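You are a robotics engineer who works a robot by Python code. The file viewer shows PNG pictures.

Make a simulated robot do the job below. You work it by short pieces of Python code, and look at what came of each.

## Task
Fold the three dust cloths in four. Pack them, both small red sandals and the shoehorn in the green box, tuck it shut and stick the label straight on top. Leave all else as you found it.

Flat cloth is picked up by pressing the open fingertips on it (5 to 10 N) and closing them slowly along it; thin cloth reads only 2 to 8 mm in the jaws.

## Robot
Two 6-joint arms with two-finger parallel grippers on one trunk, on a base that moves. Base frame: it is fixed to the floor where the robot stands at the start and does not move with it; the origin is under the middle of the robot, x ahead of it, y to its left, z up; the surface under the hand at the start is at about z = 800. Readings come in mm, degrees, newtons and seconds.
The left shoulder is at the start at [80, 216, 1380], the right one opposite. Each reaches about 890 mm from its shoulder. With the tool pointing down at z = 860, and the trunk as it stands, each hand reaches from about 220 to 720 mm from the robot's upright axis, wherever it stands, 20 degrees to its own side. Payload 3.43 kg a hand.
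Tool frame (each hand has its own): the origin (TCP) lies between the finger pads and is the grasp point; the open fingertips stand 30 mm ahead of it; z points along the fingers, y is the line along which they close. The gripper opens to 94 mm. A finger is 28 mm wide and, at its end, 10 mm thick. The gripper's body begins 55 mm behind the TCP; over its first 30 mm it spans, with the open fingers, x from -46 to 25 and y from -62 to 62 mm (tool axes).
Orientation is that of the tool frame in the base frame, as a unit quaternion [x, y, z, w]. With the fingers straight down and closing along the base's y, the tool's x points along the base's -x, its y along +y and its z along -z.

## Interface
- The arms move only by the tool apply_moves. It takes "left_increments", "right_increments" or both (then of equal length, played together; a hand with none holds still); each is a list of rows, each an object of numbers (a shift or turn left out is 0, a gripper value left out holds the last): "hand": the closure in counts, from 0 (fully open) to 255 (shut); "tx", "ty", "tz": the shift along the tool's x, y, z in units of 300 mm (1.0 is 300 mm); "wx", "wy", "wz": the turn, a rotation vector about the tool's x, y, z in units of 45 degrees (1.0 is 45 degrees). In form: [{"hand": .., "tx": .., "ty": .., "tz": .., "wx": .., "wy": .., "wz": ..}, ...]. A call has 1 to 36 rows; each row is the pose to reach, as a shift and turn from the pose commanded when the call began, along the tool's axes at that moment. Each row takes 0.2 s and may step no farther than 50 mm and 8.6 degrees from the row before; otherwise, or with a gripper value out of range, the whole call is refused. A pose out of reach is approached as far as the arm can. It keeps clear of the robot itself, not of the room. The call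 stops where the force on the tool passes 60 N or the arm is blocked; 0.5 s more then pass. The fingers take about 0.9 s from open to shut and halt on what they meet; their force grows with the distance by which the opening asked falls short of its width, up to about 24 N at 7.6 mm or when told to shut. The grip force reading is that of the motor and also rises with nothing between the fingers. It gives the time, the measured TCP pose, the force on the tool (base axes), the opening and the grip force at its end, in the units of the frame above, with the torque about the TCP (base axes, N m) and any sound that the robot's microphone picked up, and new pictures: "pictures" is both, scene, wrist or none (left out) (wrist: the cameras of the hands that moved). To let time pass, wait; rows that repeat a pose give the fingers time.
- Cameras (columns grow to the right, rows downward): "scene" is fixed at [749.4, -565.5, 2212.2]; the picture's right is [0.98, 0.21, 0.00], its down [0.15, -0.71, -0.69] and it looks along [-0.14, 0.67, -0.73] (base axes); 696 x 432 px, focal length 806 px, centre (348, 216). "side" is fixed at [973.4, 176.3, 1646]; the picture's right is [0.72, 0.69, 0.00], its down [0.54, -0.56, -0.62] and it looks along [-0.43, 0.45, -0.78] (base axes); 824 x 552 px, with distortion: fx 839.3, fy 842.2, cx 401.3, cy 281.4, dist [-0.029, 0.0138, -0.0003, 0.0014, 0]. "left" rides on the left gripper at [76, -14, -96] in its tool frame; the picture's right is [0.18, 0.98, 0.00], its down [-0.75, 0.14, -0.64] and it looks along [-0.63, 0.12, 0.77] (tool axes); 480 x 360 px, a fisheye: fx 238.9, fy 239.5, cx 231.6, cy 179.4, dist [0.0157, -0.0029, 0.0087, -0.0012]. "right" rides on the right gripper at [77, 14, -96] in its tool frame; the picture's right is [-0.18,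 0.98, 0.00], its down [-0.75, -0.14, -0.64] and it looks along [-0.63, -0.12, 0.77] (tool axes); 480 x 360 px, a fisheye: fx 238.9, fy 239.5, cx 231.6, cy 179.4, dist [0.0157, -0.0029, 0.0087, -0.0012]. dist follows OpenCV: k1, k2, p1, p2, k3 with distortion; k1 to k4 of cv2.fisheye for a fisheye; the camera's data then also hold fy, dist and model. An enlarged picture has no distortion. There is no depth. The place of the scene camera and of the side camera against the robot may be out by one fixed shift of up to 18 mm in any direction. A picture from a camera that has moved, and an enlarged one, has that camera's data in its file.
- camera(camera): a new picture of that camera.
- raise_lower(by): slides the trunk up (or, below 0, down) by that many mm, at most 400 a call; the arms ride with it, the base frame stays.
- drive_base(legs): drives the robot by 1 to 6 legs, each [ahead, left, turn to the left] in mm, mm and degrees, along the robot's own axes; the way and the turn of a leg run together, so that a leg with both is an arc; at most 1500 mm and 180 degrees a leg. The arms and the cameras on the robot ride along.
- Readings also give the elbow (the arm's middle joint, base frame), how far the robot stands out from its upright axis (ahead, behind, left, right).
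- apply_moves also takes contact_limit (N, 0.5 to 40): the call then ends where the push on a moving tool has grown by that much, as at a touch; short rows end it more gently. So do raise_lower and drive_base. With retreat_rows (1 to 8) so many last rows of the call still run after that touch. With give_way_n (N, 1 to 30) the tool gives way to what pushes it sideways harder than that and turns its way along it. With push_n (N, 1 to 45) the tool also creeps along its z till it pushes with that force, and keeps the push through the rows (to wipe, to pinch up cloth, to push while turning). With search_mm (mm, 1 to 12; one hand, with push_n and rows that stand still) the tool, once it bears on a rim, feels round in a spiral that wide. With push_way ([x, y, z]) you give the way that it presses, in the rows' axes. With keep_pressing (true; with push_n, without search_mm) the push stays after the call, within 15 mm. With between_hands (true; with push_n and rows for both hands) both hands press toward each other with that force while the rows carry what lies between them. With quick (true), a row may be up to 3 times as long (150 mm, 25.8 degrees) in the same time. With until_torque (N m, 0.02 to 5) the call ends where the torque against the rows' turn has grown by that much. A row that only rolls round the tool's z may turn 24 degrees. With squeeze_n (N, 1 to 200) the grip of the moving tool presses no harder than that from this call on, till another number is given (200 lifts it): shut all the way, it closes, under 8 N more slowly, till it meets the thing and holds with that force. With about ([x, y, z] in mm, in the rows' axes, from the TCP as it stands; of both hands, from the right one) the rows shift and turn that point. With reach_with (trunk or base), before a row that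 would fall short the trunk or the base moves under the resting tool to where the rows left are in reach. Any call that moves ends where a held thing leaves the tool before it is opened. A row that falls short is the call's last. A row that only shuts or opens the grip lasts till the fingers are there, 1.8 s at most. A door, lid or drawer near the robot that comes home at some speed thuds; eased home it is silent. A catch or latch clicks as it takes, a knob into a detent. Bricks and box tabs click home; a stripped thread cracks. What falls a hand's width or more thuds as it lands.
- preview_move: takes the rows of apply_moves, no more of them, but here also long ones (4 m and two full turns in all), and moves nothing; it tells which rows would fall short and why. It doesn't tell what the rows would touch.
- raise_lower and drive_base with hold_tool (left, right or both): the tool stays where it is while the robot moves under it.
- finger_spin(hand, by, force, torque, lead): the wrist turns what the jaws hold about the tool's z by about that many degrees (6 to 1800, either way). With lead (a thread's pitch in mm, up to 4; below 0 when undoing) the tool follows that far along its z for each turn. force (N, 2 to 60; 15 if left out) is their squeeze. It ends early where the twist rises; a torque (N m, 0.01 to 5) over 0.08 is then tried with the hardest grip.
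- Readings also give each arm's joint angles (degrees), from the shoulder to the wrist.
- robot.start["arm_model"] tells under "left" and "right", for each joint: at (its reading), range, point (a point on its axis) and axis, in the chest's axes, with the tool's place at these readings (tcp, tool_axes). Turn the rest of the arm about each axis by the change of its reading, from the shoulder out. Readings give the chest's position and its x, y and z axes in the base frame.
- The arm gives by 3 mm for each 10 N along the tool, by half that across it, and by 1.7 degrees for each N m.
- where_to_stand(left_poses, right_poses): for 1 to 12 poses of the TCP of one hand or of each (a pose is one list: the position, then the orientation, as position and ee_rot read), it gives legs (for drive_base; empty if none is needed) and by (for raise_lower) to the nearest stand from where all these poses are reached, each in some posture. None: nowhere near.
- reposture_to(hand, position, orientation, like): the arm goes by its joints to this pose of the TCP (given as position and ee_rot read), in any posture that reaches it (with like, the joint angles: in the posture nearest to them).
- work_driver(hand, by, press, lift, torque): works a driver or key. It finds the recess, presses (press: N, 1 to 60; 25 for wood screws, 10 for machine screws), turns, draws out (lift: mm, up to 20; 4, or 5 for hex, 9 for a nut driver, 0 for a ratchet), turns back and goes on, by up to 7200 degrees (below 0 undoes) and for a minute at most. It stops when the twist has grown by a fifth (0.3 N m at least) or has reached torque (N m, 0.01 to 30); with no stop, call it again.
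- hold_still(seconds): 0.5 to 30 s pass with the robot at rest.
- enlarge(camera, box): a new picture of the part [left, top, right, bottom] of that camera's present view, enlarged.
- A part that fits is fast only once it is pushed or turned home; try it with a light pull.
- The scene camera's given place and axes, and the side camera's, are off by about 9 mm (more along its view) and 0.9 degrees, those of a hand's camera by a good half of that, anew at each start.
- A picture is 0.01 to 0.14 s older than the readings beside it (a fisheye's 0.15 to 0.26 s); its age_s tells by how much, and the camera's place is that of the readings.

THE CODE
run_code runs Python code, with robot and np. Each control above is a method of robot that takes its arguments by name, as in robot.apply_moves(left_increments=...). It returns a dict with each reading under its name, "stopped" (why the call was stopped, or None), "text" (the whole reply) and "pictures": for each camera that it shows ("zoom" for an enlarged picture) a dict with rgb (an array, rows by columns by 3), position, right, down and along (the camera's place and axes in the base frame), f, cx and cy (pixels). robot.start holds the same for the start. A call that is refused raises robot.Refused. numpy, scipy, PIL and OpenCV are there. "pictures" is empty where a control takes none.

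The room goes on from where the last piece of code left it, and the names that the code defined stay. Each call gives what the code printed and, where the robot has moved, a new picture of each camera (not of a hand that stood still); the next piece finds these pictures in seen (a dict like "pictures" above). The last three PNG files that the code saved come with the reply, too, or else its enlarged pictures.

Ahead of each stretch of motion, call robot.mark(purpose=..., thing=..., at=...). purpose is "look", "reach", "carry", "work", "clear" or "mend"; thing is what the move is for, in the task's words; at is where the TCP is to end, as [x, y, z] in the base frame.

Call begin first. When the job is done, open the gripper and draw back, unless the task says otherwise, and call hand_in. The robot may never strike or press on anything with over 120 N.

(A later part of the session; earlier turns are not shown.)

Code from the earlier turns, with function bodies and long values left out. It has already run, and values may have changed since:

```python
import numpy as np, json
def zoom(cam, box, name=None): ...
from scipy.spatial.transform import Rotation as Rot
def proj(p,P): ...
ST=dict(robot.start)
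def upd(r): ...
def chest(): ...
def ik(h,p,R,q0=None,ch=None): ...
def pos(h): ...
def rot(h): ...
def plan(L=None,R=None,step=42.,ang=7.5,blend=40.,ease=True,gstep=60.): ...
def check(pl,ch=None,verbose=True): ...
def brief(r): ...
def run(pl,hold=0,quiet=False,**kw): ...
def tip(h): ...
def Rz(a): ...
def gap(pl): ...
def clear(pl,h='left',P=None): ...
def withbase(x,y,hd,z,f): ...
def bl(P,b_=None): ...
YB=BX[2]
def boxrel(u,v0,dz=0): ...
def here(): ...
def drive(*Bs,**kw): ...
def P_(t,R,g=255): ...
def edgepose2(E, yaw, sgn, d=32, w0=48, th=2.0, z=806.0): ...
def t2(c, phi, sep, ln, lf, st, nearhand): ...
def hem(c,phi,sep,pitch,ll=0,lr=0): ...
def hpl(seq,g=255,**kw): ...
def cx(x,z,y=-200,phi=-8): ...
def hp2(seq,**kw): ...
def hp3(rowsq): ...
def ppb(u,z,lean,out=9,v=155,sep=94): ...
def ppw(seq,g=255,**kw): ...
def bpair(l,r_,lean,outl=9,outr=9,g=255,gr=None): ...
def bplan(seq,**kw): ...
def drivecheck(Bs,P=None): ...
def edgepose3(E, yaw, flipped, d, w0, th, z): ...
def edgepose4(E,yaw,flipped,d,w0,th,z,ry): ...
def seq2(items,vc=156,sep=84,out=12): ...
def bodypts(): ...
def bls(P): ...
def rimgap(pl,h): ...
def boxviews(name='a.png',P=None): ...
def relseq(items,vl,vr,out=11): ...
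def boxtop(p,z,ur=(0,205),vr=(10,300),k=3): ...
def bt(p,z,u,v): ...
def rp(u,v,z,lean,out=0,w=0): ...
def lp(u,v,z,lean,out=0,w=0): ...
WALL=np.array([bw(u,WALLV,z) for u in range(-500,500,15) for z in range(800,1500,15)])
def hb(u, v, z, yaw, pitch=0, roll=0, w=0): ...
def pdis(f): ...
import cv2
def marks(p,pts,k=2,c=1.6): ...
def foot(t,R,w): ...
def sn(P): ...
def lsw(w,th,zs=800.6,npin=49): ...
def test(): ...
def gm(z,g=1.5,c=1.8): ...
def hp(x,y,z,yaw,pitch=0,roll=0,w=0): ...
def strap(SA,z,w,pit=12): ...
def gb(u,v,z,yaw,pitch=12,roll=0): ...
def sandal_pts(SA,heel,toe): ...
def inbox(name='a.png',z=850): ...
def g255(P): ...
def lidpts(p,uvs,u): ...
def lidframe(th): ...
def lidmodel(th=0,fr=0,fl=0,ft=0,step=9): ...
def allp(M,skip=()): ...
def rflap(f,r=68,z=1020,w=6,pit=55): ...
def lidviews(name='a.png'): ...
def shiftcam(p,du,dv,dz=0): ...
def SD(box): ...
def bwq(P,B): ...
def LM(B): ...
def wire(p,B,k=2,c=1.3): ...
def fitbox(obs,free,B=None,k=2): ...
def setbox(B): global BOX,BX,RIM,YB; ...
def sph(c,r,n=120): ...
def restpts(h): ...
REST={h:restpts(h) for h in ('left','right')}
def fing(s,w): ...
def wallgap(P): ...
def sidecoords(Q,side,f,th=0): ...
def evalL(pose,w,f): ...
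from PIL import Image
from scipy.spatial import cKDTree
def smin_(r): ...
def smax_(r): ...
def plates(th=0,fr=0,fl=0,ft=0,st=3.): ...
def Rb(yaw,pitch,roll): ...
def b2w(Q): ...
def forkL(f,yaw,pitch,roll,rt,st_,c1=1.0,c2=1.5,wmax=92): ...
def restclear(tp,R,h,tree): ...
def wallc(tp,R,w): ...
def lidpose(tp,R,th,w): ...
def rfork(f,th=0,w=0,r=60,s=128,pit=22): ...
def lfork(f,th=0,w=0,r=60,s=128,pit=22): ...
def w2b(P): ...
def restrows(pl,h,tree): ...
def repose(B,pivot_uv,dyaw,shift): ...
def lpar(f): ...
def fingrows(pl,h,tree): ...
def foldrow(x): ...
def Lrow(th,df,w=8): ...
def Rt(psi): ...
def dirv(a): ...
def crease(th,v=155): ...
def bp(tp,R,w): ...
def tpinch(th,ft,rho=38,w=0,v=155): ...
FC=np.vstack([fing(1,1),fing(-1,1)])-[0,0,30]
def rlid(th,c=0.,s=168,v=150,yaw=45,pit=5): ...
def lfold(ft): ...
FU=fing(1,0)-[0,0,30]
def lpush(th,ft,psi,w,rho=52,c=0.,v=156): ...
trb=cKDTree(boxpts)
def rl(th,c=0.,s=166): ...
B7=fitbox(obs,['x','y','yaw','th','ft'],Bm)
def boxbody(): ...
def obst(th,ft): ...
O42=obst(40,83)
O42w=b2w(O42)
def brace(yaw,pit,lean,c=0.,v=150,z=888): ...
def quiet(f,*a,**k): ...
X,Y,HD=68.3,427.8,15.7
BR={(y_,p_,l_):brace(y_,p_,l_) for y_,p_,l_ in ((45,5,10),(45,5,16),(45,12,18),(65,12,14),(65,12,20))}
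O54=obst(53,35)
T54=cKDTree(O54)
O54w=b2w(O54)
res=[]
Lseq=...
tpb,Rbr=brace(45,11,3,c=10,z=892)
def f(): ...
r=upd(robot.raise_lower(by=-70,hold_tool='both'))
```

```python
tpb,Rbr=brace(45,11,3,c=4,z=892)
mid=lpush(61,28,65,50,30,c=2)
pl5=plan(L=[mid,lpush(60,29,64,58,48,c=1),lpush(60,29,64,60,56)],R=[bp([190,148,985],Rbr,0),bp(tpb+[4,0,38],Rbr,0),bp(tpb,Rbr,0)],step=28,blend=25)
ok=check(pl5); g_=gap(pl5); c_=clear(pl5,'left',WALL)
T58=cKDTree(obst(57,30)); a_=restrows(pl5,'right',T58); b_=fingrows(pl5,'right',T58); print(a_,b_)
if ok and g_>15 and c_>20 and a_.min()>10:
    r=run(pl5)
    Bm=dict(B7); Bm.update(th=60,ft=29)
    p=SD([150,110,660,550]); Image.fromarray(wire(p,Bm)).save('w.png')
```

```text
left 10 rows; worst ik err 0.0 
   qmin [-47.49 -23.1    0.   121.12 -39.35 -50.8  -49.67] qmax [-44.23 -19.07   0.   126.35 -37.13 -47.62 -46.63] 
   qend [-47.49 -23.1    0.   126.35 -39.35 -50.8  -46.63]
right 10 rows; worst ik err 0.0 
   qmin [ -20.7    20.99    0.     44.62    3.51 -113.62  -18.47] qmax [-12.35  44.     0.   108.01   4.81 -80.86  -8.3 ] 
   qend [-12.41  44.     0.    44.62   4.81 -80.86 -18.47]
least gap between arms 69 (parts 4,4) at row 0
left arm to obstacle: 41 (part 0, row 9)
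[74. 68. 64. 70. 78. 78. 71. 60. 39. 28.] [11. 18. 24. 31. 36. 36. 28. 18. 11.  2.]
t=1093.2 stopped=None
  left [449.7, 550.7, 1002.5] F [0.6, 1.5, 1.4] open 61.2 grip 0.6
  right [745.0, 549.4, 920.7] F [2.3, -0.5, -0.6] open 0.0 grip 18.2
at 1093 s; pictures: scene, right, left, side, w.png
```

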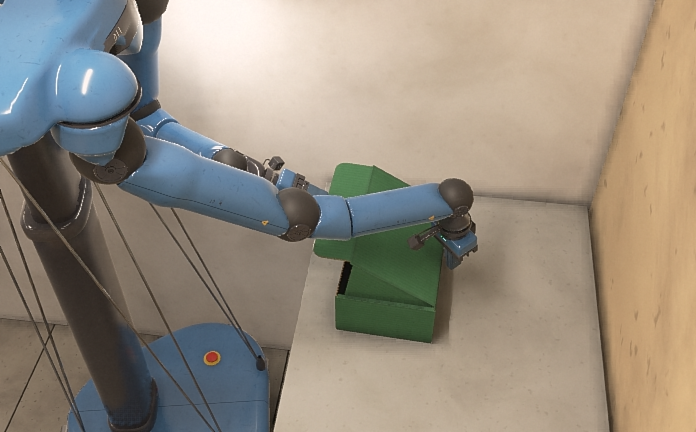

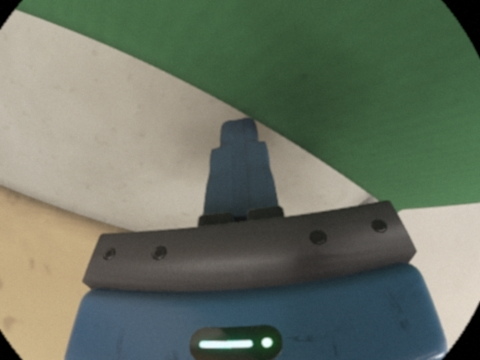

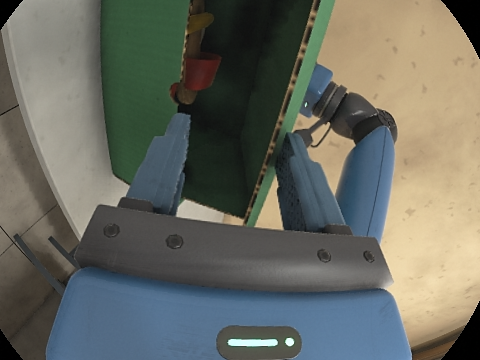

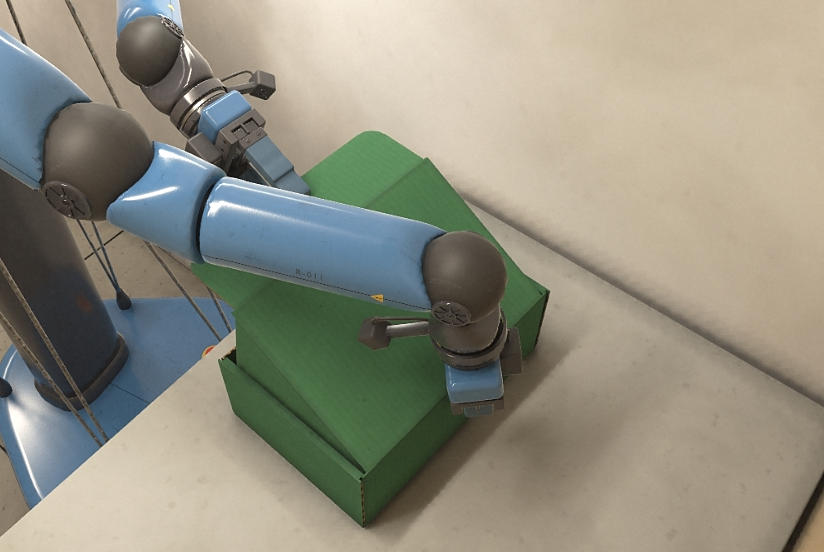

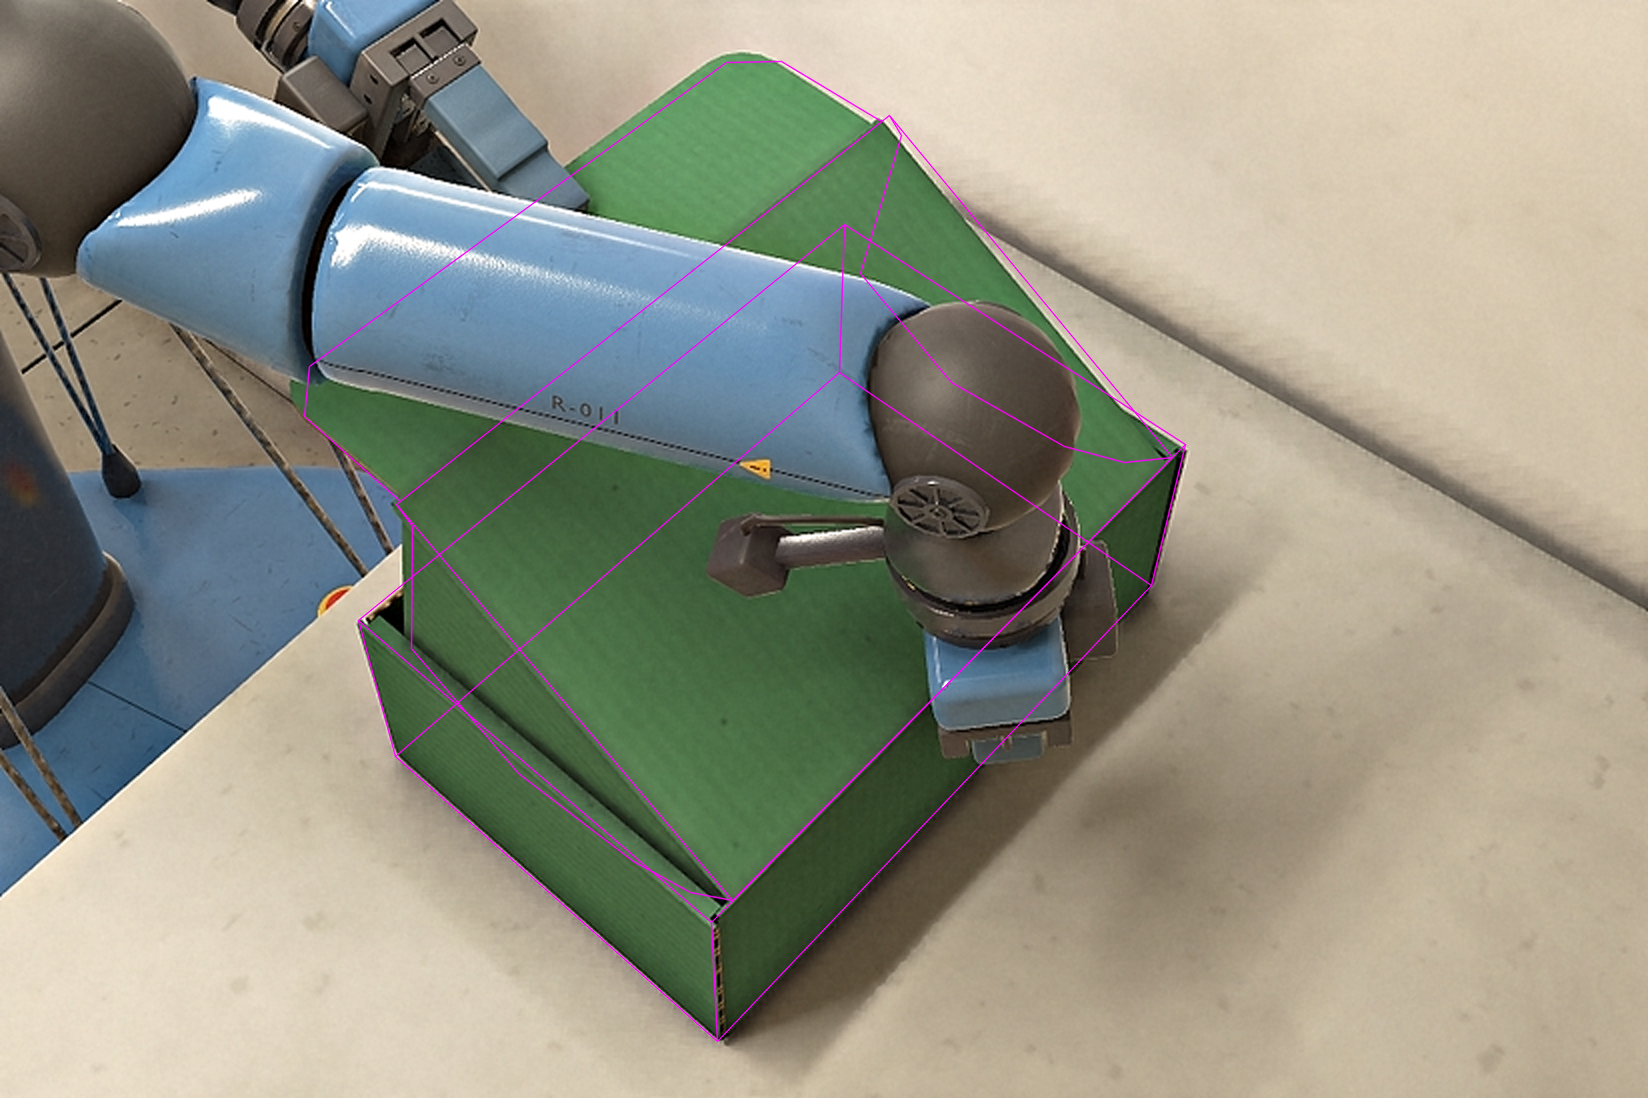

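```python
def lpush2(th,ft,psi,w,rho=56,c=0.,v=154):
    R=Rt(psi); Q=(FU@R.T)[FU[:,2]>-22]; nrm=dirv(th+ft-90); d=dirv(th+ft)
    tp=crease(th,v)+rho*d+nrm*(1.5+c-(Q@nrm).min())-R[:,1]*w/2
    return bp(tp,R,w)
print(lpush2(60,29,64,60)[0]-pos('left'))
tpb,Rbr=brace(45,11,3,c=0.5,z=892); brc=bp(tpb,Rbr,0)
seq=[(60.3,31),(60.6,36),(61,42),(61.3,48),(61.6,54),(61.9,60),(62.2,66),(62.4,72),(62.6,78),(62.8,83),(63,86)]
pl6={'left':[lpush2(a,b,64-3*i/10,min(66,61+3*i)) for i,(a,b) in enumerate(seq)],'right':[brc]*len(seq)}
ok=check(pl6); c_=clear(pl6,'left',WALL)
if ok and c_>20:
    robot.mark(purpose='work',thing='front tuck flap of the green box, folded under',at=[float(x) for x in pl6['left'][-1][0]])
    r=run(pl6)
    Bm=dict(B7); Bm.update(th=63,ft=86)
    p=SD([150,110,660,550]); Image.fromarray(wire(p,Bm)).save('w.png')
```

```text
[-0.36 -2.03  0.16]
left 11 rows; worst ik err 0.0 
   qmin [-48.15 -23.34   0.   115.12 -41.18 -50.57 -45.44] qmax [-44.69 -19.96   0.   125.59 -38.74 -44.91 -42.78] 
   qend [-44.69 -19.96   0.   115.12 -38.74 -44.91 -44.55]
right 11 rows; worst ik err 0.0 
   qmin [-12.56  43.13   0.    46.14   4.78 -81.5  -18.26] qmax [-12.56  43.13   0.    46.14   4.78 -81.5  -18.26] 
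   qend [-12.56  43.13   0.    46.14   4.78 -81.5  -18.26]
left arm to obstacle: 39 (part 0, row 2)
t=1095.7 stopped=None
  left [468.0, 548.8, 943.1] F [-2.0, 1.1, 2.3] open 64.5 grip 0.6
  right [742.0, 549.7, 922.1] F [3.3, -1.3, 1.7] open 0.0 grip 18.4
at 1096 s; pictures: scene, left, side, w.png
```

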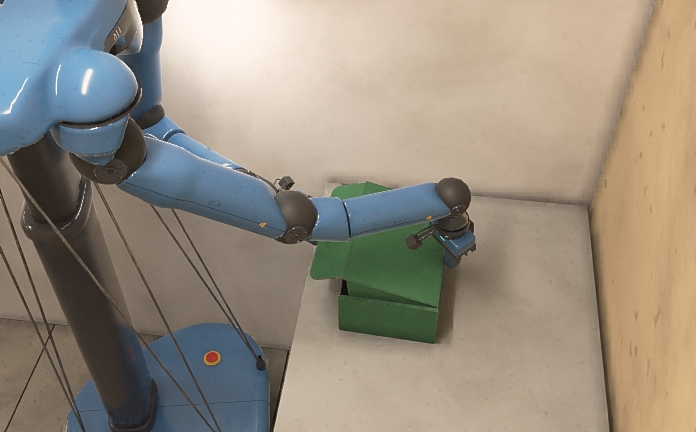

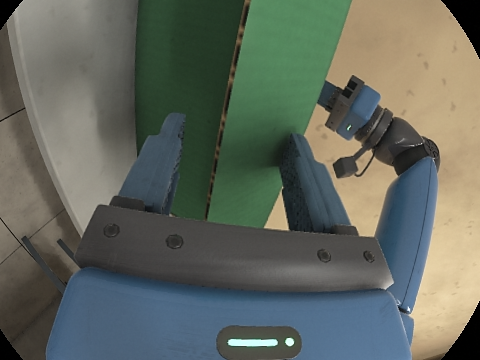

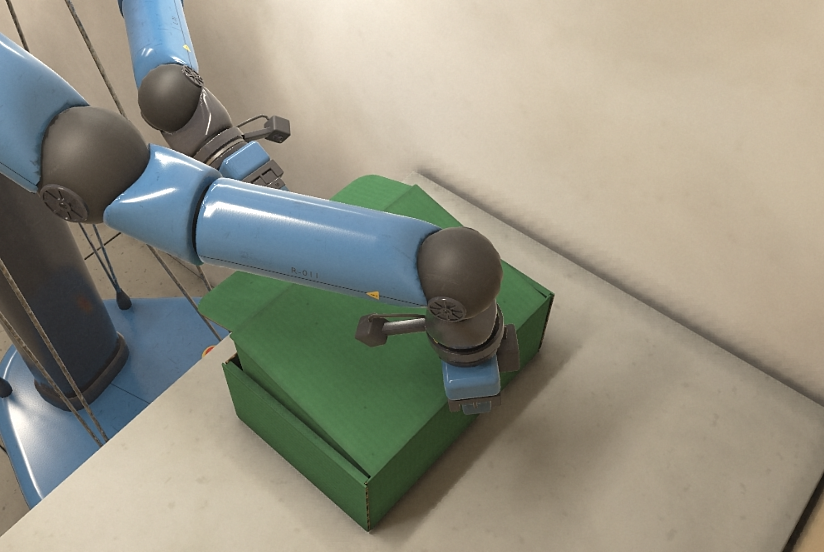

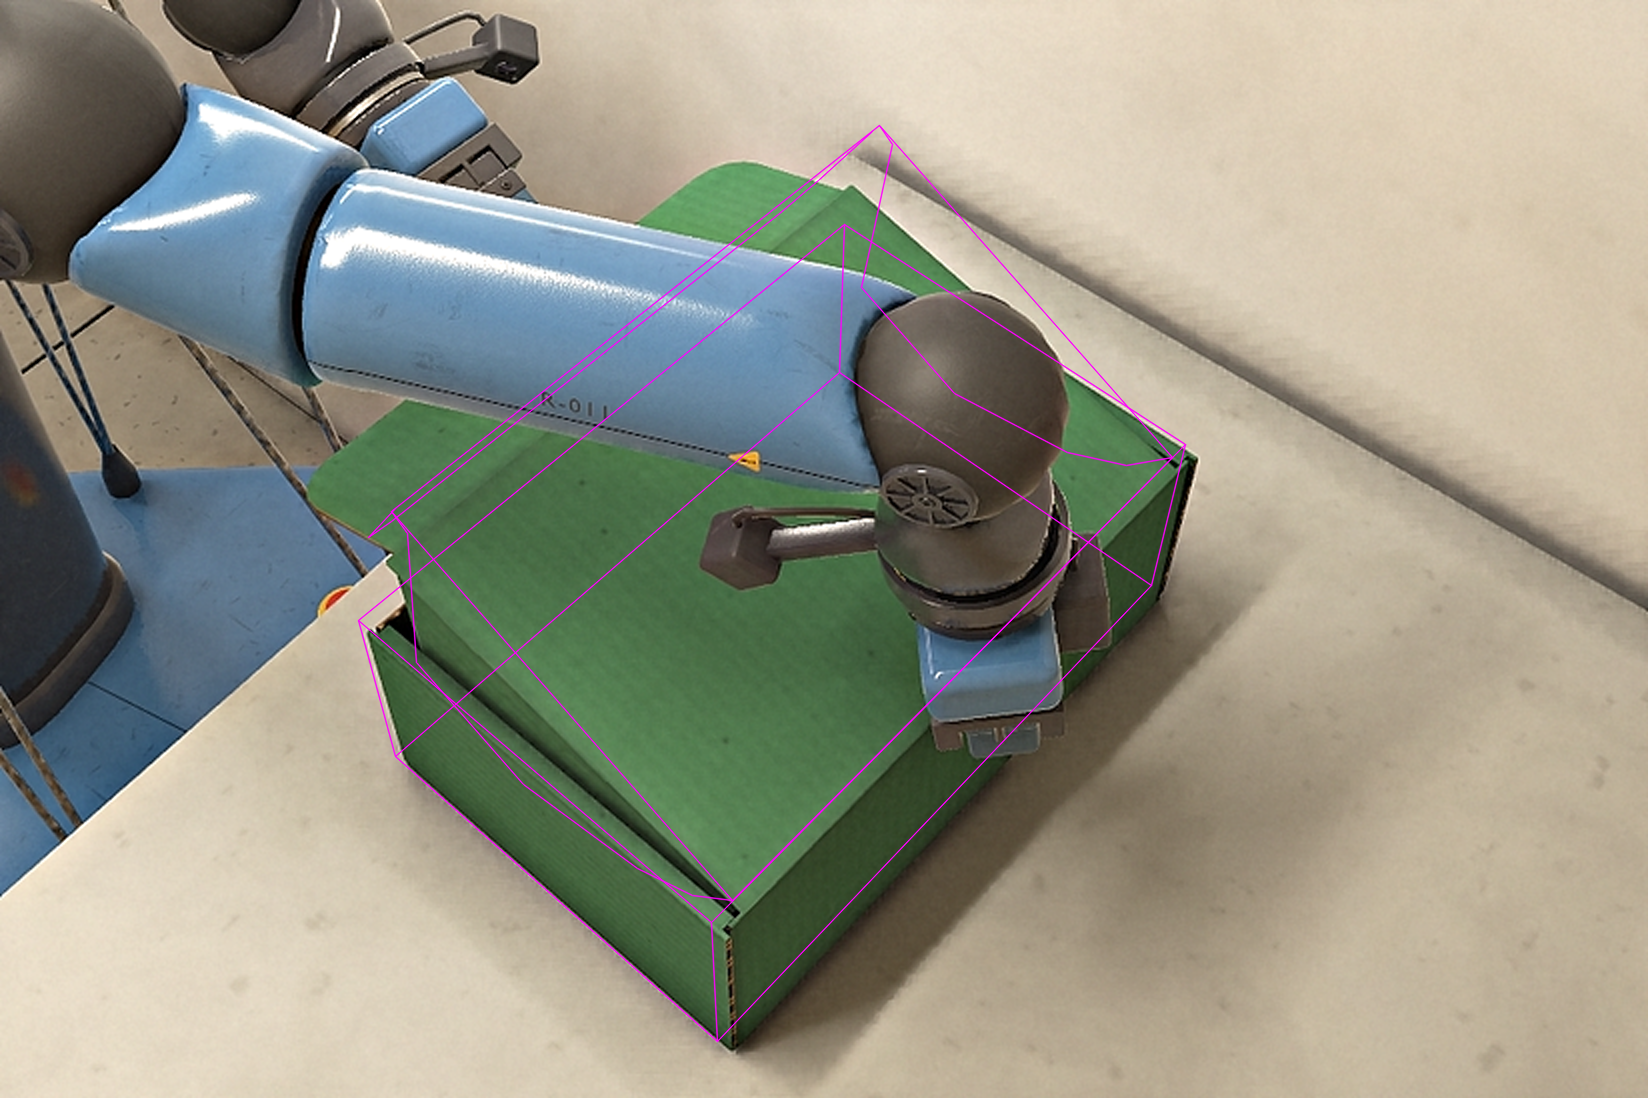

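```python
obs=[(p,'brb',(735,1050)),(p,'blb',(1160,599)),(p,'blt',(1196,457)),(p,'brt',(728,932)),(p,'frb',(405,763)),(p,'frt',(369,630)),(p,'Rc',(387,560)),(p,'Lc',(851,186)),(p,'TR2',(320,465)),(p,'TR1',(316,505))]
Bm.update(th=78,ft=35)
B8=fitbox(obs,['x','y','yaw','th','ft'],Bm); setbox(B8)
RL_=Rz(-YB)@rot('left'); tL=bl(tip('left'))
up=tL+RL_[:,1]*64.5/2; c=crease(B8['th']); d=up-c; print('upper pad tip',up,'crease',c,'rho',np.hypot(d[0],d[2]),'phi',np.degrees(np.arctan2(-d[0],d[2])))
Q=w2b(pos('right')+(FC+[0,0,30])@rot('right').T); print('brace gap',Q[Q[:,2]<912,0].min()-204, bl(tip('right')))
def tp2(th,ft,rho=34,w=0,du=0,v=154,lead=0):
    ph=th+ft; return bp(crease(th,v)+[du,0,0]+rho*dirv(ph)+1.5*dirv(ph-90),Rt(ph+lead),w)
Ls=[tp2(60,29),tp2(55,45,du=-12),tp2(48,60,du=-22),tp2(40,77,du=-25),tp2(32,92,du=-25),tp2(42,80,du=-25),tp2(52,68,du=-25)]
check({'left':Ls}); clear({'left':Ls},'left',WALL)
for ps,du in zip(Ls,[0,-12,-22,-25,-25,-25,-25]): print(round(trb.query(w2b(ps[0]+REST['left']@ps[1].T)-[du,0,0])[0].min()),end=' ')
O30=obst(31,92)+[-25,0,0]; T30=cKDTree(O30); O30w=b2w(O30)
tR=bl(tip('right')); RR_=Rz(-YB)@rot('right')
for du,dz in ((0,0),(0,30),(10,30),(0,60),(10,60)):
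    ps=bp(tR+[du,0,dz],RR_,0); q,e=ik('right',ps[0],ps[1]); print(du,dz,'body',round(restclear(tR+[du,0,dz],RR_,'right',T30)),'arm',round(quiet(clear,{'right':[ps]},'right',O30w[O30[:,2]>950])),q.round(),round(e))
```

```text
{'x': 526.3, 'y': 395.9, 'yaw': 1.5, 'th': 76.6, 'fr': 89.0, 'fl': 90.0, 'ft': 28.7} res px [2.8 3.5 2.9 1.7 1.4 0.8 2.8 3.8 0.6 1. ]
upper pad tip [-12.43 154.27 957.  ] crease [  7.95 155.   960.38] rho 20.66269949055925 phi 99.4079222488262
brace gap -0.569347463597552 [222.44 152.07 892.49]
left 7 rows; worst ik err 0.0 
   qmin [ -45.78  -20.47    0.     82.88 -155.57  -56.13   -3.5 ] qmax [-37.13  -5.5    0.   111.45 -86.49 -31.69  60.87] 
   qend [ -42.67  -12.11    0.     83.15 -150.13  -56.13   57.06]
left arm to obstacle: 52 (part 0, row 0)
99 76 57 43 28 30 30 0 0 body 0 arm -3 [-13.  43.   0.  47.   4. -81. -18.] 0
0 30 body 11 arm 13 [-13.  42.   0.  53.   4. -87. -18.] 0
10 30 body 20 arm 21 [-12.  45.   0.  49.   4. -85. -18.] 0
0 60 body 27 arm 28 [-13.  43.   0.  58.   4. -92. -17.] 0
10 60 body 35 arm 37 [-12.  45.   0.  54.   4. -91. -18.] 0
at 1096 s; pictures: none, as the robot has not moved
```

```python
upR=bp(tR+[8,0,58],RR_,0)
pl7=plan(L=[tp2(66,27,rho=32,w=44,lead=-12),tp2(60,26,w=20),tp2(60,26,w=0)],R=[bp(tR+[5,0,20],RR_,0),bp(tR+[8,0,50],RR_,0),upR],step=22,blend=20)
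ok=check(pl7); c_=clear(pl7,'left',WALL); g_=gap(pl7)
print([round(min(trb.query(w2b(p_+fing(-1,np.interp(g,[0,255],[94,0]))@R_.T))[0].min(),trb.query(w2b(p_+REST['left']@R_.T))[0].min())) for p_,R_,g in pl7['left']])
if ok and c_>20 and g_>20:
    robot.mark(purpose='mend',thing='front tuck flap of the green box, pinched to crease it deeper',at=[float(x) for x in pl7['left'][-1][0]])
    r=run(pl7,hold=1)
    Bm=dict(B8); Bm.update(th=60,ft=26)
    p=SD([150,110,660,550]); Image.fromarray(wire(p,Bm)).save('w.png')
```

```text
left 6 rows; worst ik err 0.0 
   qmin [-46.39 -21.28   0.   114.03 -76.9  -42.21 -40.34] qmax [-45.27 -20.5    0.   115.09 -43.75 -32.39 -12.96] 
   qend [-45.69 -20.54   0.   114.03 -76.9  -32.39 -12.96]
right 6 rows; worst ik err 0.0 
   qmin [-12.59  43.03   0.    47.04   4.47 -90.79 -18.23] qmax [-12.29  44.12   0.    54.78   4.47 -81.97 -17.85] 
   qend [-12.29  44.12   0.    54.78   4.47 -90.79 -17.85]
left arm to obstacle: 49 (part 0, row 2)
least gap between arms 112 (parts 3,0) at row 4
[37, 34, 46, 70, 87, 92]
t=1097.6 stopped=None
  left [487.6, 548.7, 1019.4] F [-1.2, 2.4, -0.2] open 6.6 grip 23.9
  right [749.9, 549.7, 979.6] F [-1.5, -0.8, -0.4] open 0.0 grip 18.3
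at 1098 s; pictures: scene, right, left, side, w.png
```

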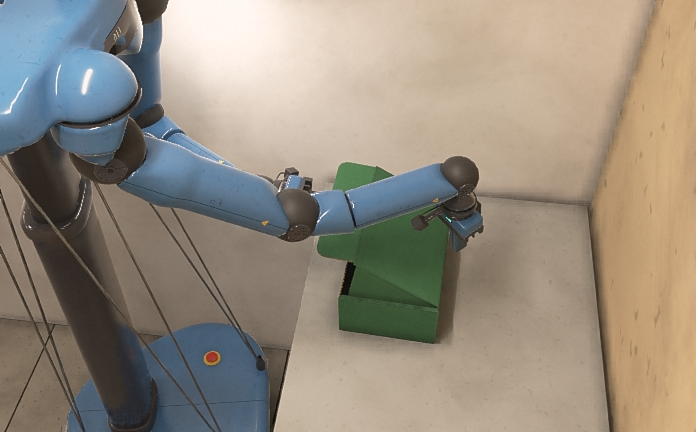

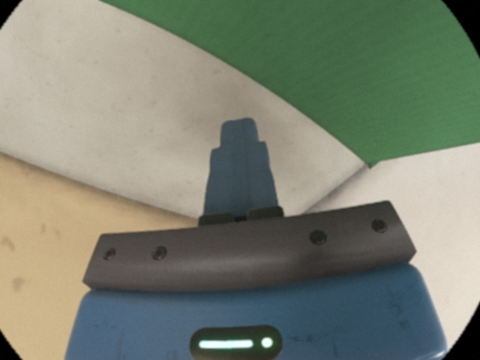

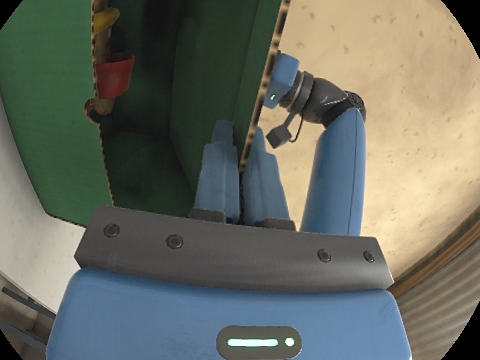

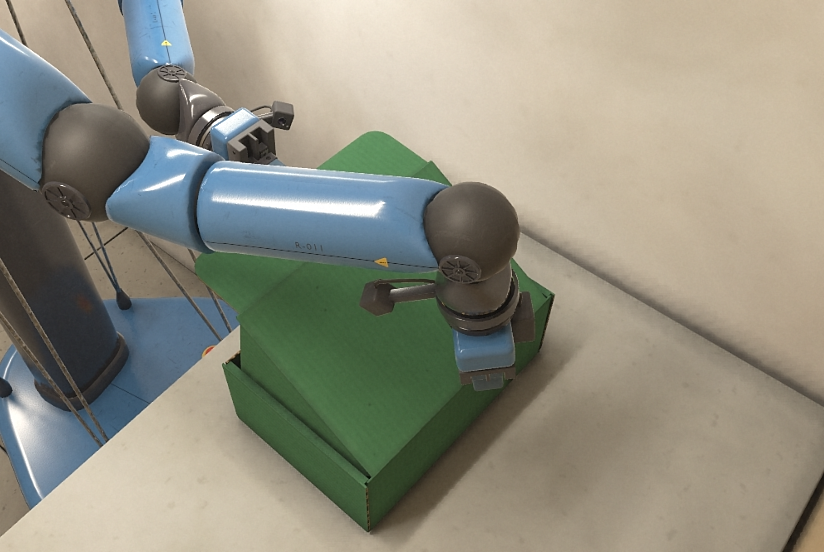

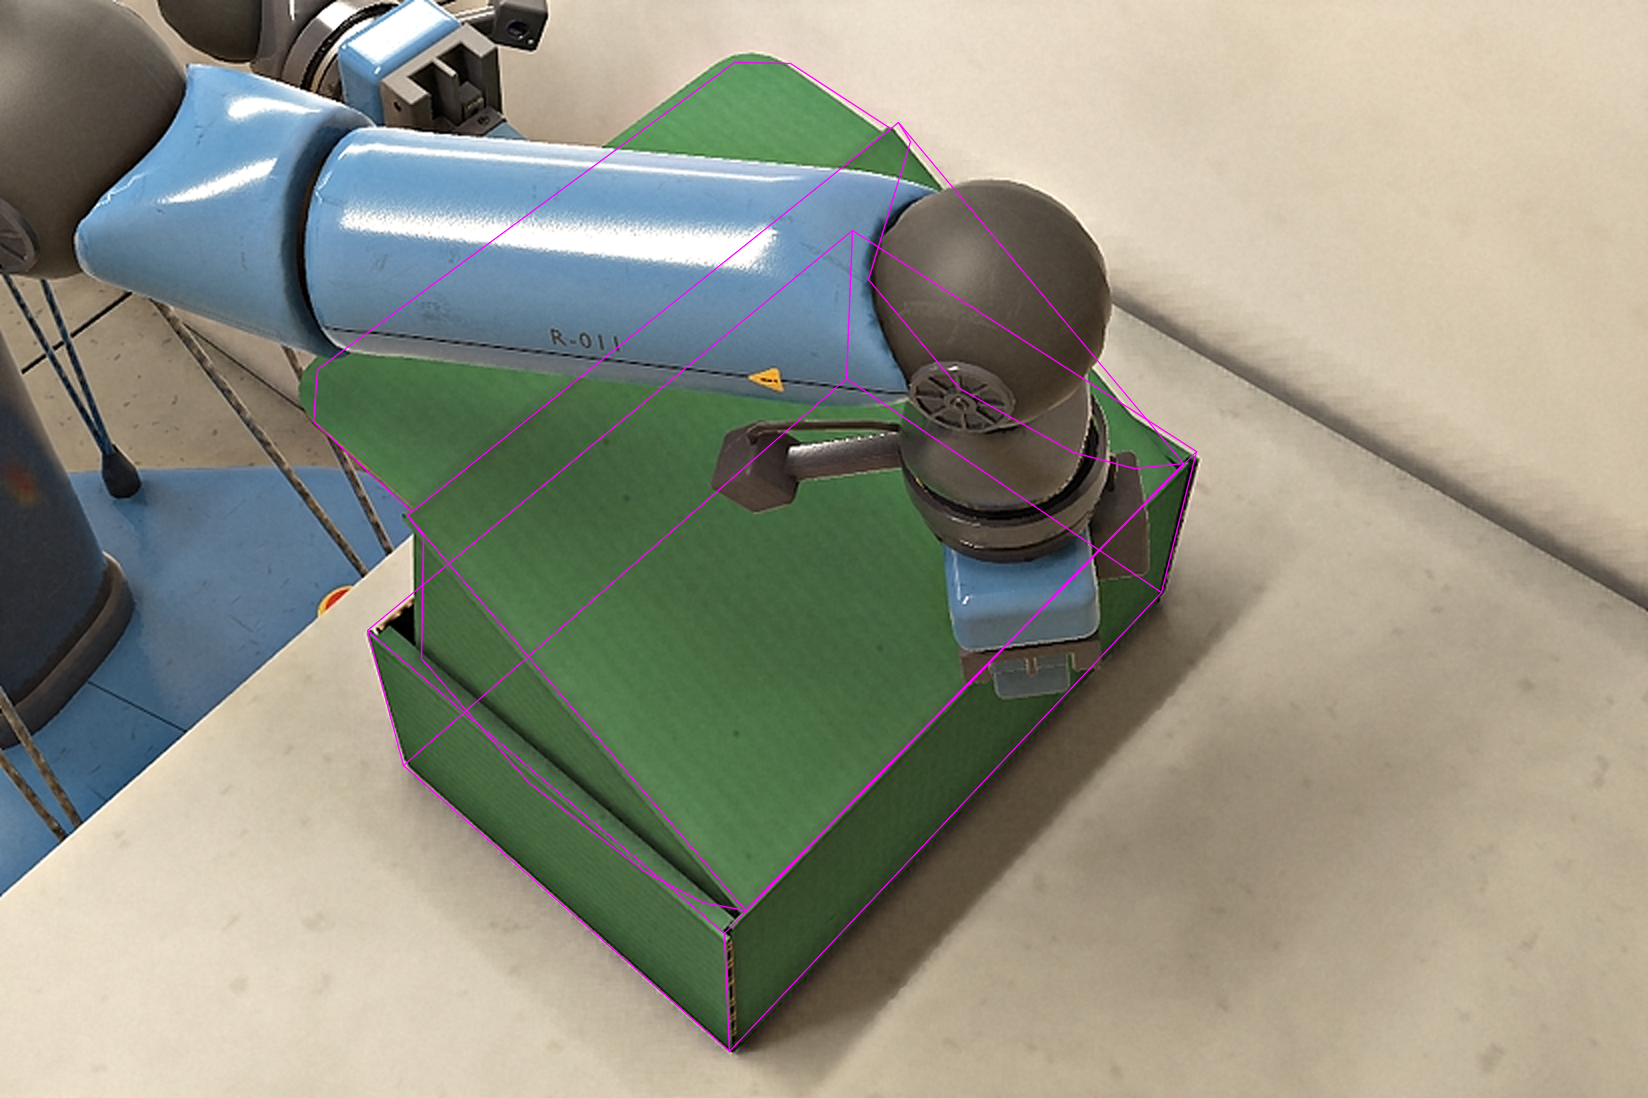

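```python
def tp3(th,ft,du=0,rho=34,w=0,v=154):
    ph=th+ft; return bp(crease(th,v)+[du,0,0]+rho*dirv(ph)+(1.5+2.5*np.clip((ft-26)/50,0,1))*dirv(ph-90),Rt(ph),w)
seq=[(59.5,28,-2),(58.5,32,-7),(57,37,-13),(55,43,-19),(52.5,50,-23),(49.5,57,-25),(46,65,-25),(42.5,73,-25),(39,80,-25),(35.5,87,-25),(33,91.5,-25),(32,93,-25)]
pl8={'left':[tp3(*s_) for s_ in seq]}
print(tp3(60,26)[0]-pos('left'))
ok=check(pl8); c_=clear(pl8,'left',WALL); g_=gap(pl8)
cl=[round(trb.query(w2b(ps[0]+REST['left']@ps[1].T)-[s_[2],0,0])[0].min()) for ps,s_ in zip(pl8['left'],seq)]; print(cl)
if ok and c_>20 and g_>20 and min(cl)>12:
    robot.mark(purpose='work',thing='front tuck flap of the green box, creased',at=[float(x) for x in pl8['left'][-1][0]])
    r=run(pl8)
    Bm=repose(B8,(0,0),0,(-25,-0.6)); Bm.update(th=32,ft=90)
    p=SD([130,70,640,550]); Image.fromarray(wire(p,Bm)).save('w.png')
```

```text
[0.19 0.2  0.56]
left 12 rows; worst ik err 0.0 
   qmin [ -46.78  -21.13    0.     82.24 -156.38  -52.64   -8.69] qmax [-37.03  -5.21   0.   113.17 -81.3  -32.1   61.54] 
   qend [ -37.03   -5.21    0.     82.24 -156.38  -52.64   61.54]
left arm to obstacle: 49 (part 0, row 2)
least gap between arms 89 (parts 7,1) at row 11
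[102, 96, 89, 81, 70, 61, 52, 46, 41, 35, 30, 28]
t=1100.5 stopped=None
  left [539.7, 550.2, 1050.1] F [-2.5, 3.4, -3.6] open 7.5 grip 23.6
  right [750.0, 549.7, 979.2] F [-1.4, -0.6, -0.5] open 0.0 grip 18.5
at 1100 s; pictures: scene, left, side, w.png
```

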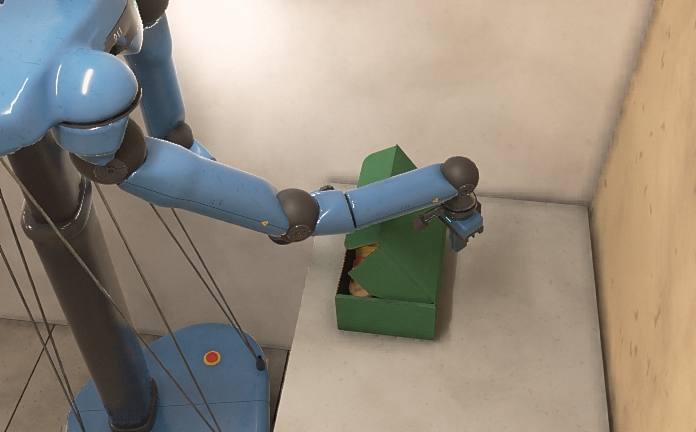

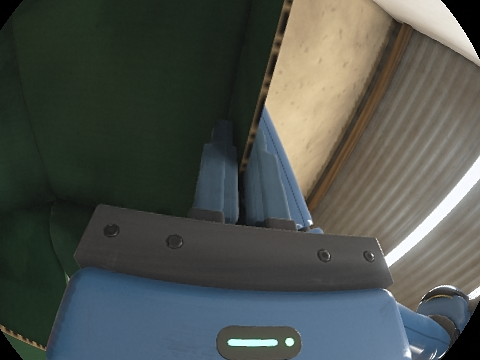

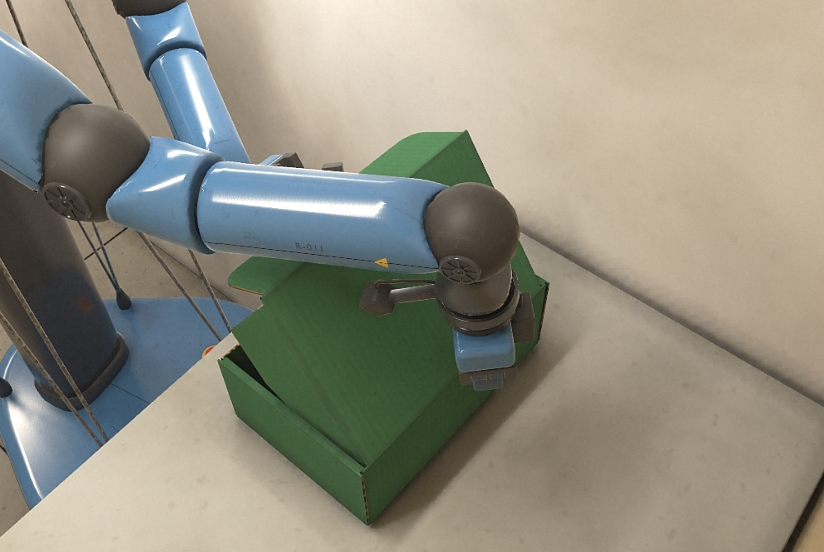

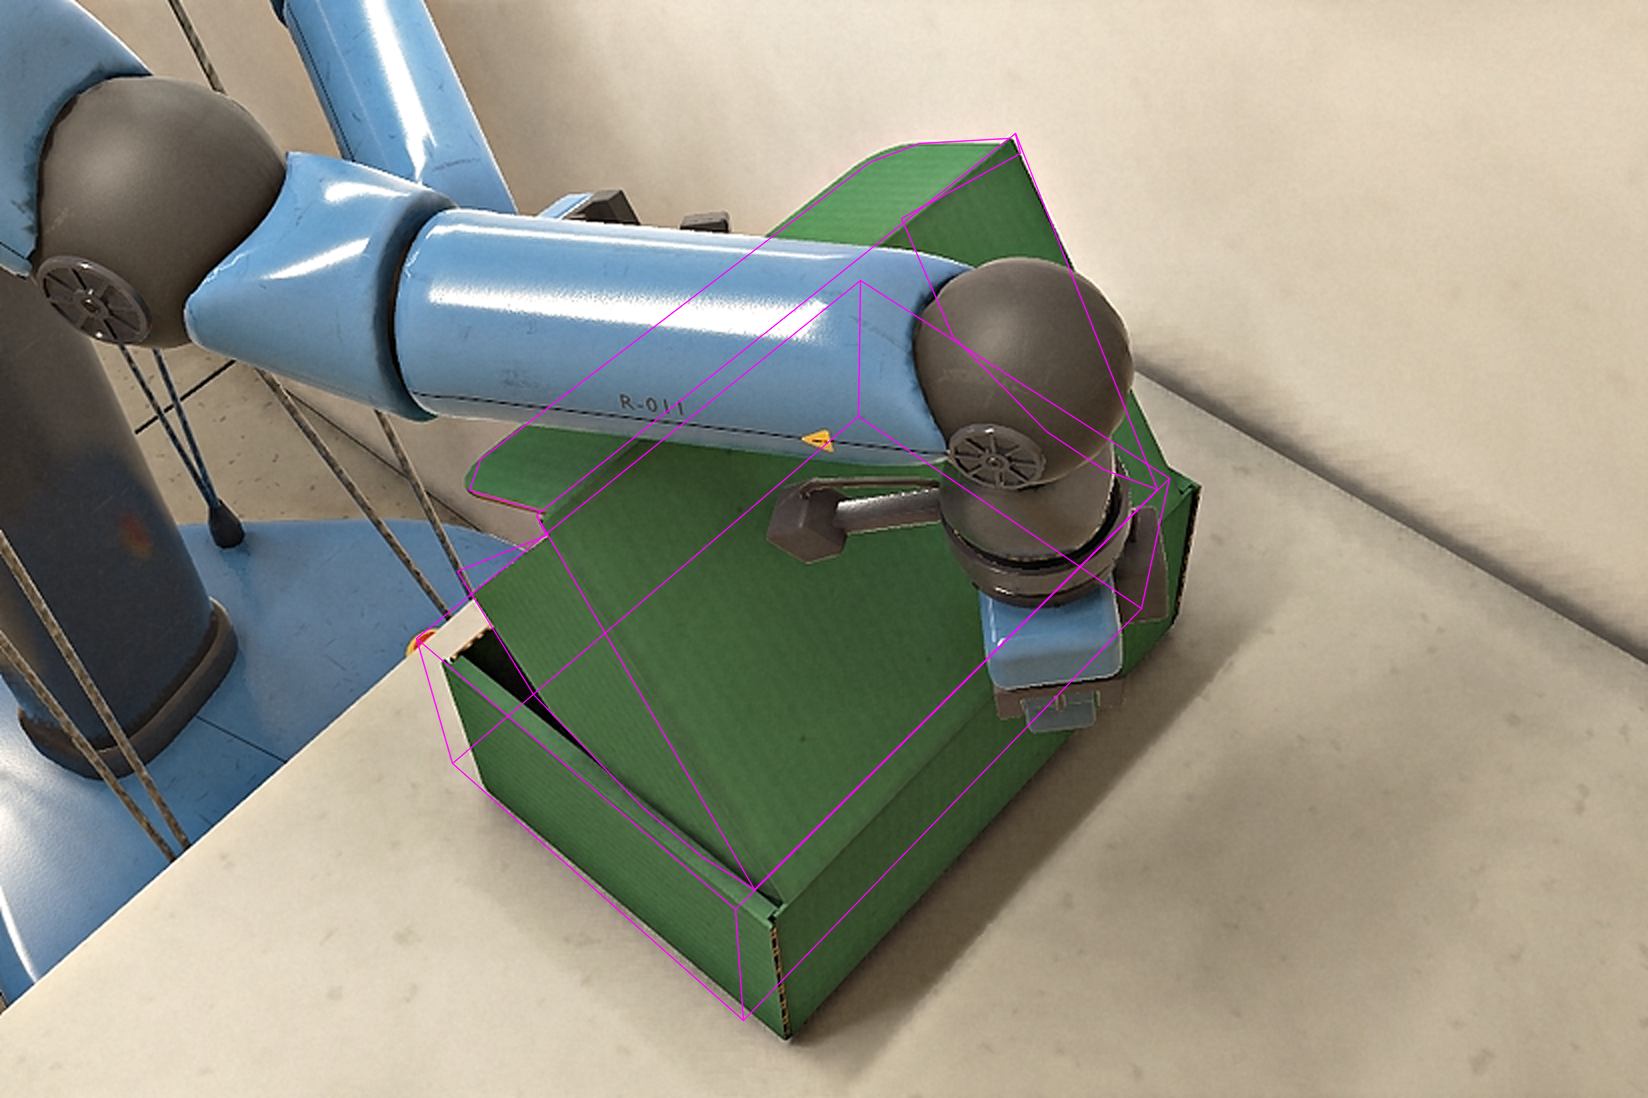

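```python
from scipy.optimize import least_squares
def LMt(B,tilt,lift=0):
    m=LM(B); o=np.array([B['x'],B['y'],800.]); Q=Rz(B['yaw'])@Rot.from_euler('y',-tilt,degrees=True).as_matrix()@Rz(-B['yaw'])
    return {k:o+Q@(v-o)+[0,0,lift] for k,v in m.items()}
ob=[('brb',(788,1039)),('blb',(1174,622)),('blt',(1200,487)),('brt',(773,922)),('frb',(481,783)),('frt',(444,662)),('Rc',(541,520)),('Lc',(1011,139)),('TR1',(472,494)),('Rtop',(470,592))]
def res(x):
    B=dict(B8); B.update(x=x[0],y=x[1],yaw=x[2],th=x[3],ft=x[4]); m=LMt(B,x[5],0)
    return np.concatenate([proj(p,m[k])*2-np.array(uv) for k,uv in ob])
s_=least_squares(res,[520,396,1.5,35,88,2]); print(s_.x.round(1), np.hypot(*s_.fun.reshape(-1,2).T).round(1))
z=SD([330,380,560,540]); z2=zoom('scene',[310,250,470,360])
Image.fromarray(np.hstack([cv2.resize(z['rgb'],(900,600)),cv2.resize(z2['rgb'],(950,600))])).save('z.png')
```

```text
[523.  396.7   1.9  35.9  83.3   2.2] [ 7.2  4.3  4.7  4.6  5.3  3.5  0.8  3.   0.2 10.8]
at 1100 s; pictures: z.png
```

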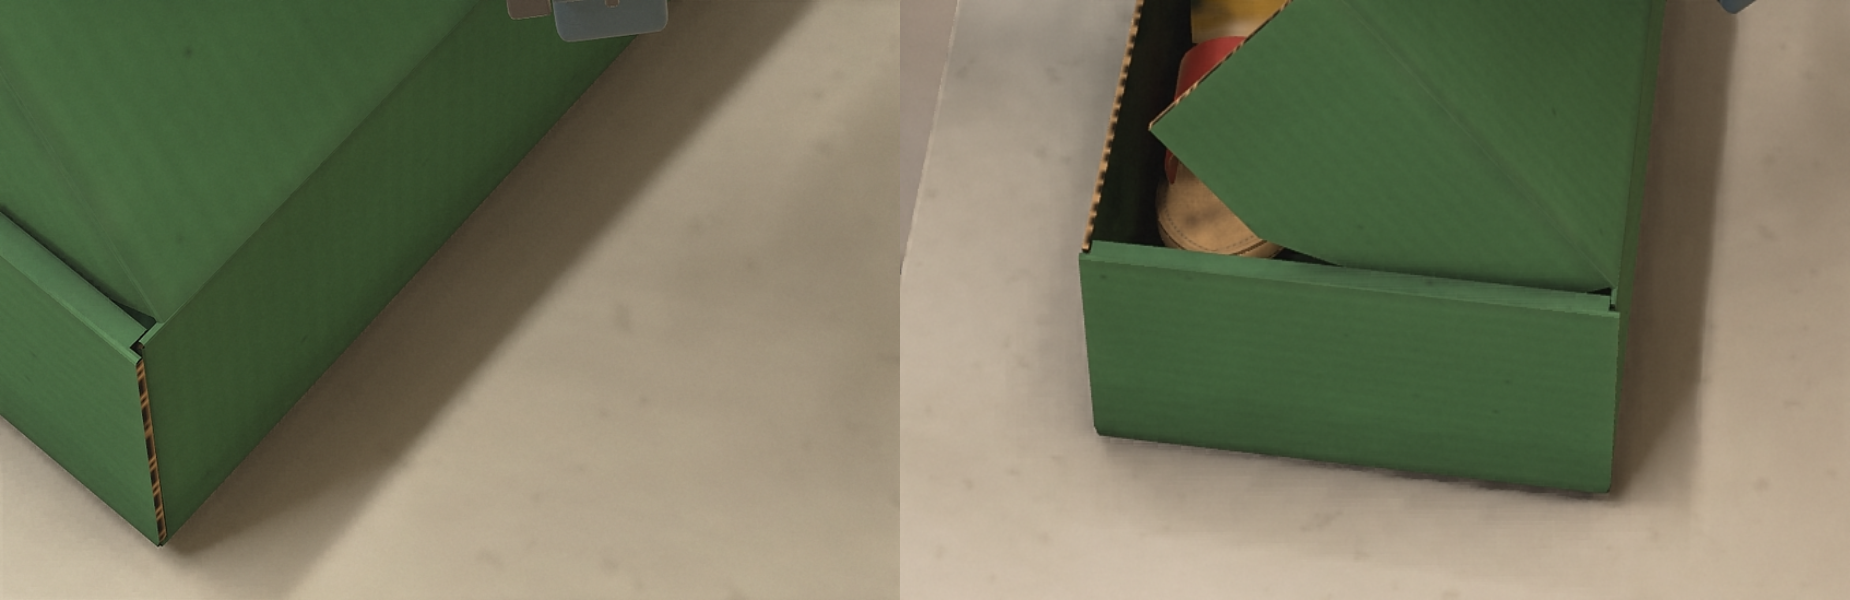

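```python
B9=dict(B8); B9.update(x=523.2,y=396.2,yaw=1.7); setbox(B9)
def brace2(yaw,pit,lean,c=0.,v=152,z=894):
    R=Rot.from_euler('y',lean,degrees=True).as_matrix()@Rb(yaw,pit,0)
    Q=FC@R.T+[0,0,z]; i=np.argmin(np.where(Q[:,2]<911,Q[:,0],1e3))
    return np.array([204+c-Q[i,0],v-Q[i,1],z]),R
for th_ in (39,43):
    O=obst(th_,85); T=cKDTree(O); Ow=b2w(O); res=[]
    for yaw in (30,45,60,75):
      for pit in (2,10,18):
        for lean in (3,7,11,15,19):
            tp,R=brace2(yaw,pit,lean,c=2); ps=bp(tp,R,0)
            rc=restclear(tp,R,'right',T)
            if rc<9: continue
            q,e=ik('right',ps[0],ps[1]); c_=quiet(clear,{'right':[ps]},'right',Ow[O[:,2]>950])
            if e<1 and c_>8 and q[3]>18: res.append((yaw,pit,lean,rc,c_,q[3],q[5]))
    print(th_); [print('  ',np.round(x)) for x in res]
```

```text
39
   [ 60.  18.  15.  14.  20.  25. -78.]
   [ 75.  18.  11.   9.  12.  26. -78.]
43
   [ 30.   2.   3.  14.  16.  21. -78.]
   [ 30.  10.  11.  15.  17.  26. -80.]
   [ 30.  18.  19.  15.  17.  29. -81.]
   [ 45.  10.   7.  14.  15.  35. -81.]
   [ 45.  18.  15.  14.  15.  36. -81.]
   [ 60.  10.   7.  13.  17.  31. -80.]
   [ 60.  18.  11.  12.  18.  38. -81.]
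   [ 60.  18.  15.  20.  25.  25. -78.]
   [ 75.  10.   7.  14.  15.  21. -77.]
   [ 75.  18.  11.  14.  18.  26. -78.]
at 1100 s; pictures: none, as the robot has not moved
```

```python
tpb,Rbr=brace2(60,18,14,c=2.5); print(tpb, bl(tip('right')))
print(tp3(41,84)[0]-pos('left'))
pl9=plan(L=[tp3(39.5,85.5,du=-2),tp3(41,84)],R=[bp(tpb+[7,0,32],Rbr,0),bp(tpb,Rbr,0)],step=16,ang=5,blend=15)
ok=check(pl9); g_=gap(pl9)
T=cKDTree(obst(39,85)); a_=restrows(pl9,'right',T); b_=fingrows(pl9,'right',T); print(a_,b_)
cl=[round(trb.query(w2b(ps[0]+REST['left']@ps[1].T))[0].min()) for ps in pl9['left']]; print(cl)
if ok and g_>20 and a_.min()>9 and min(cl)>12:
    robot.mark(purpose='reach',thing='back wall of the green box, to brace it',at=[float(x) for x in pl9['right'][-1][0]])
    r=run(pl9)
    Bm=dict(B9); Bm.update(th=41,ft=82)
    p=SD([130,70,640,550]); Image.fromarray(wire(p,Bm)).save('w.png')
```

```text
[222.83 158.28 894.  ] [233.95 150.65 949.58]
[ -4.51   0.42 -18.59]
left 7 rows; worst ik err 0.0 
   qmin [ -37.34   -5.07    0.     78.08 -156.96  -56.15   61.2 ] qmax [ -37.16   -4.61    0.     81.76 -156.08  -53.06   62.74] 
   qend [ -37.34   -4.64    0.     78.08 -156.96  -56.15   62.74]
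right 7 rows; worst ik err 0.0 
   qmin [-11.78  44.65   0.    28.76   6.1  -90.26 -38.  ] qmax [ -8.88  51.72   0.    53.05  16.41 -79.08 -20.07] 
   qend [ -9.05  51.72   0.    28.76  16.41 -79.08 -38.  ]
least gap between arms 92 (parts 7,1) at row 0
[36. 38. 40. 38. 30. 19. 13.] [29. 25. 20. 15.  8.  5.  1.]
[38, 34, 31, 29, 26, 25, 25]
t=1102.5 stopped=None
  left [535.8, 551.0, 1031.3] F [-0.8, 3.7, -0.2] open 6.6 grip 23.7
  right [743.3, 552.9, 922.7] F [1.0, -1.0, 0.4] open 0.0 grip 18.5
at 1102 s; pictures: scene, right, left, side, w.png
```

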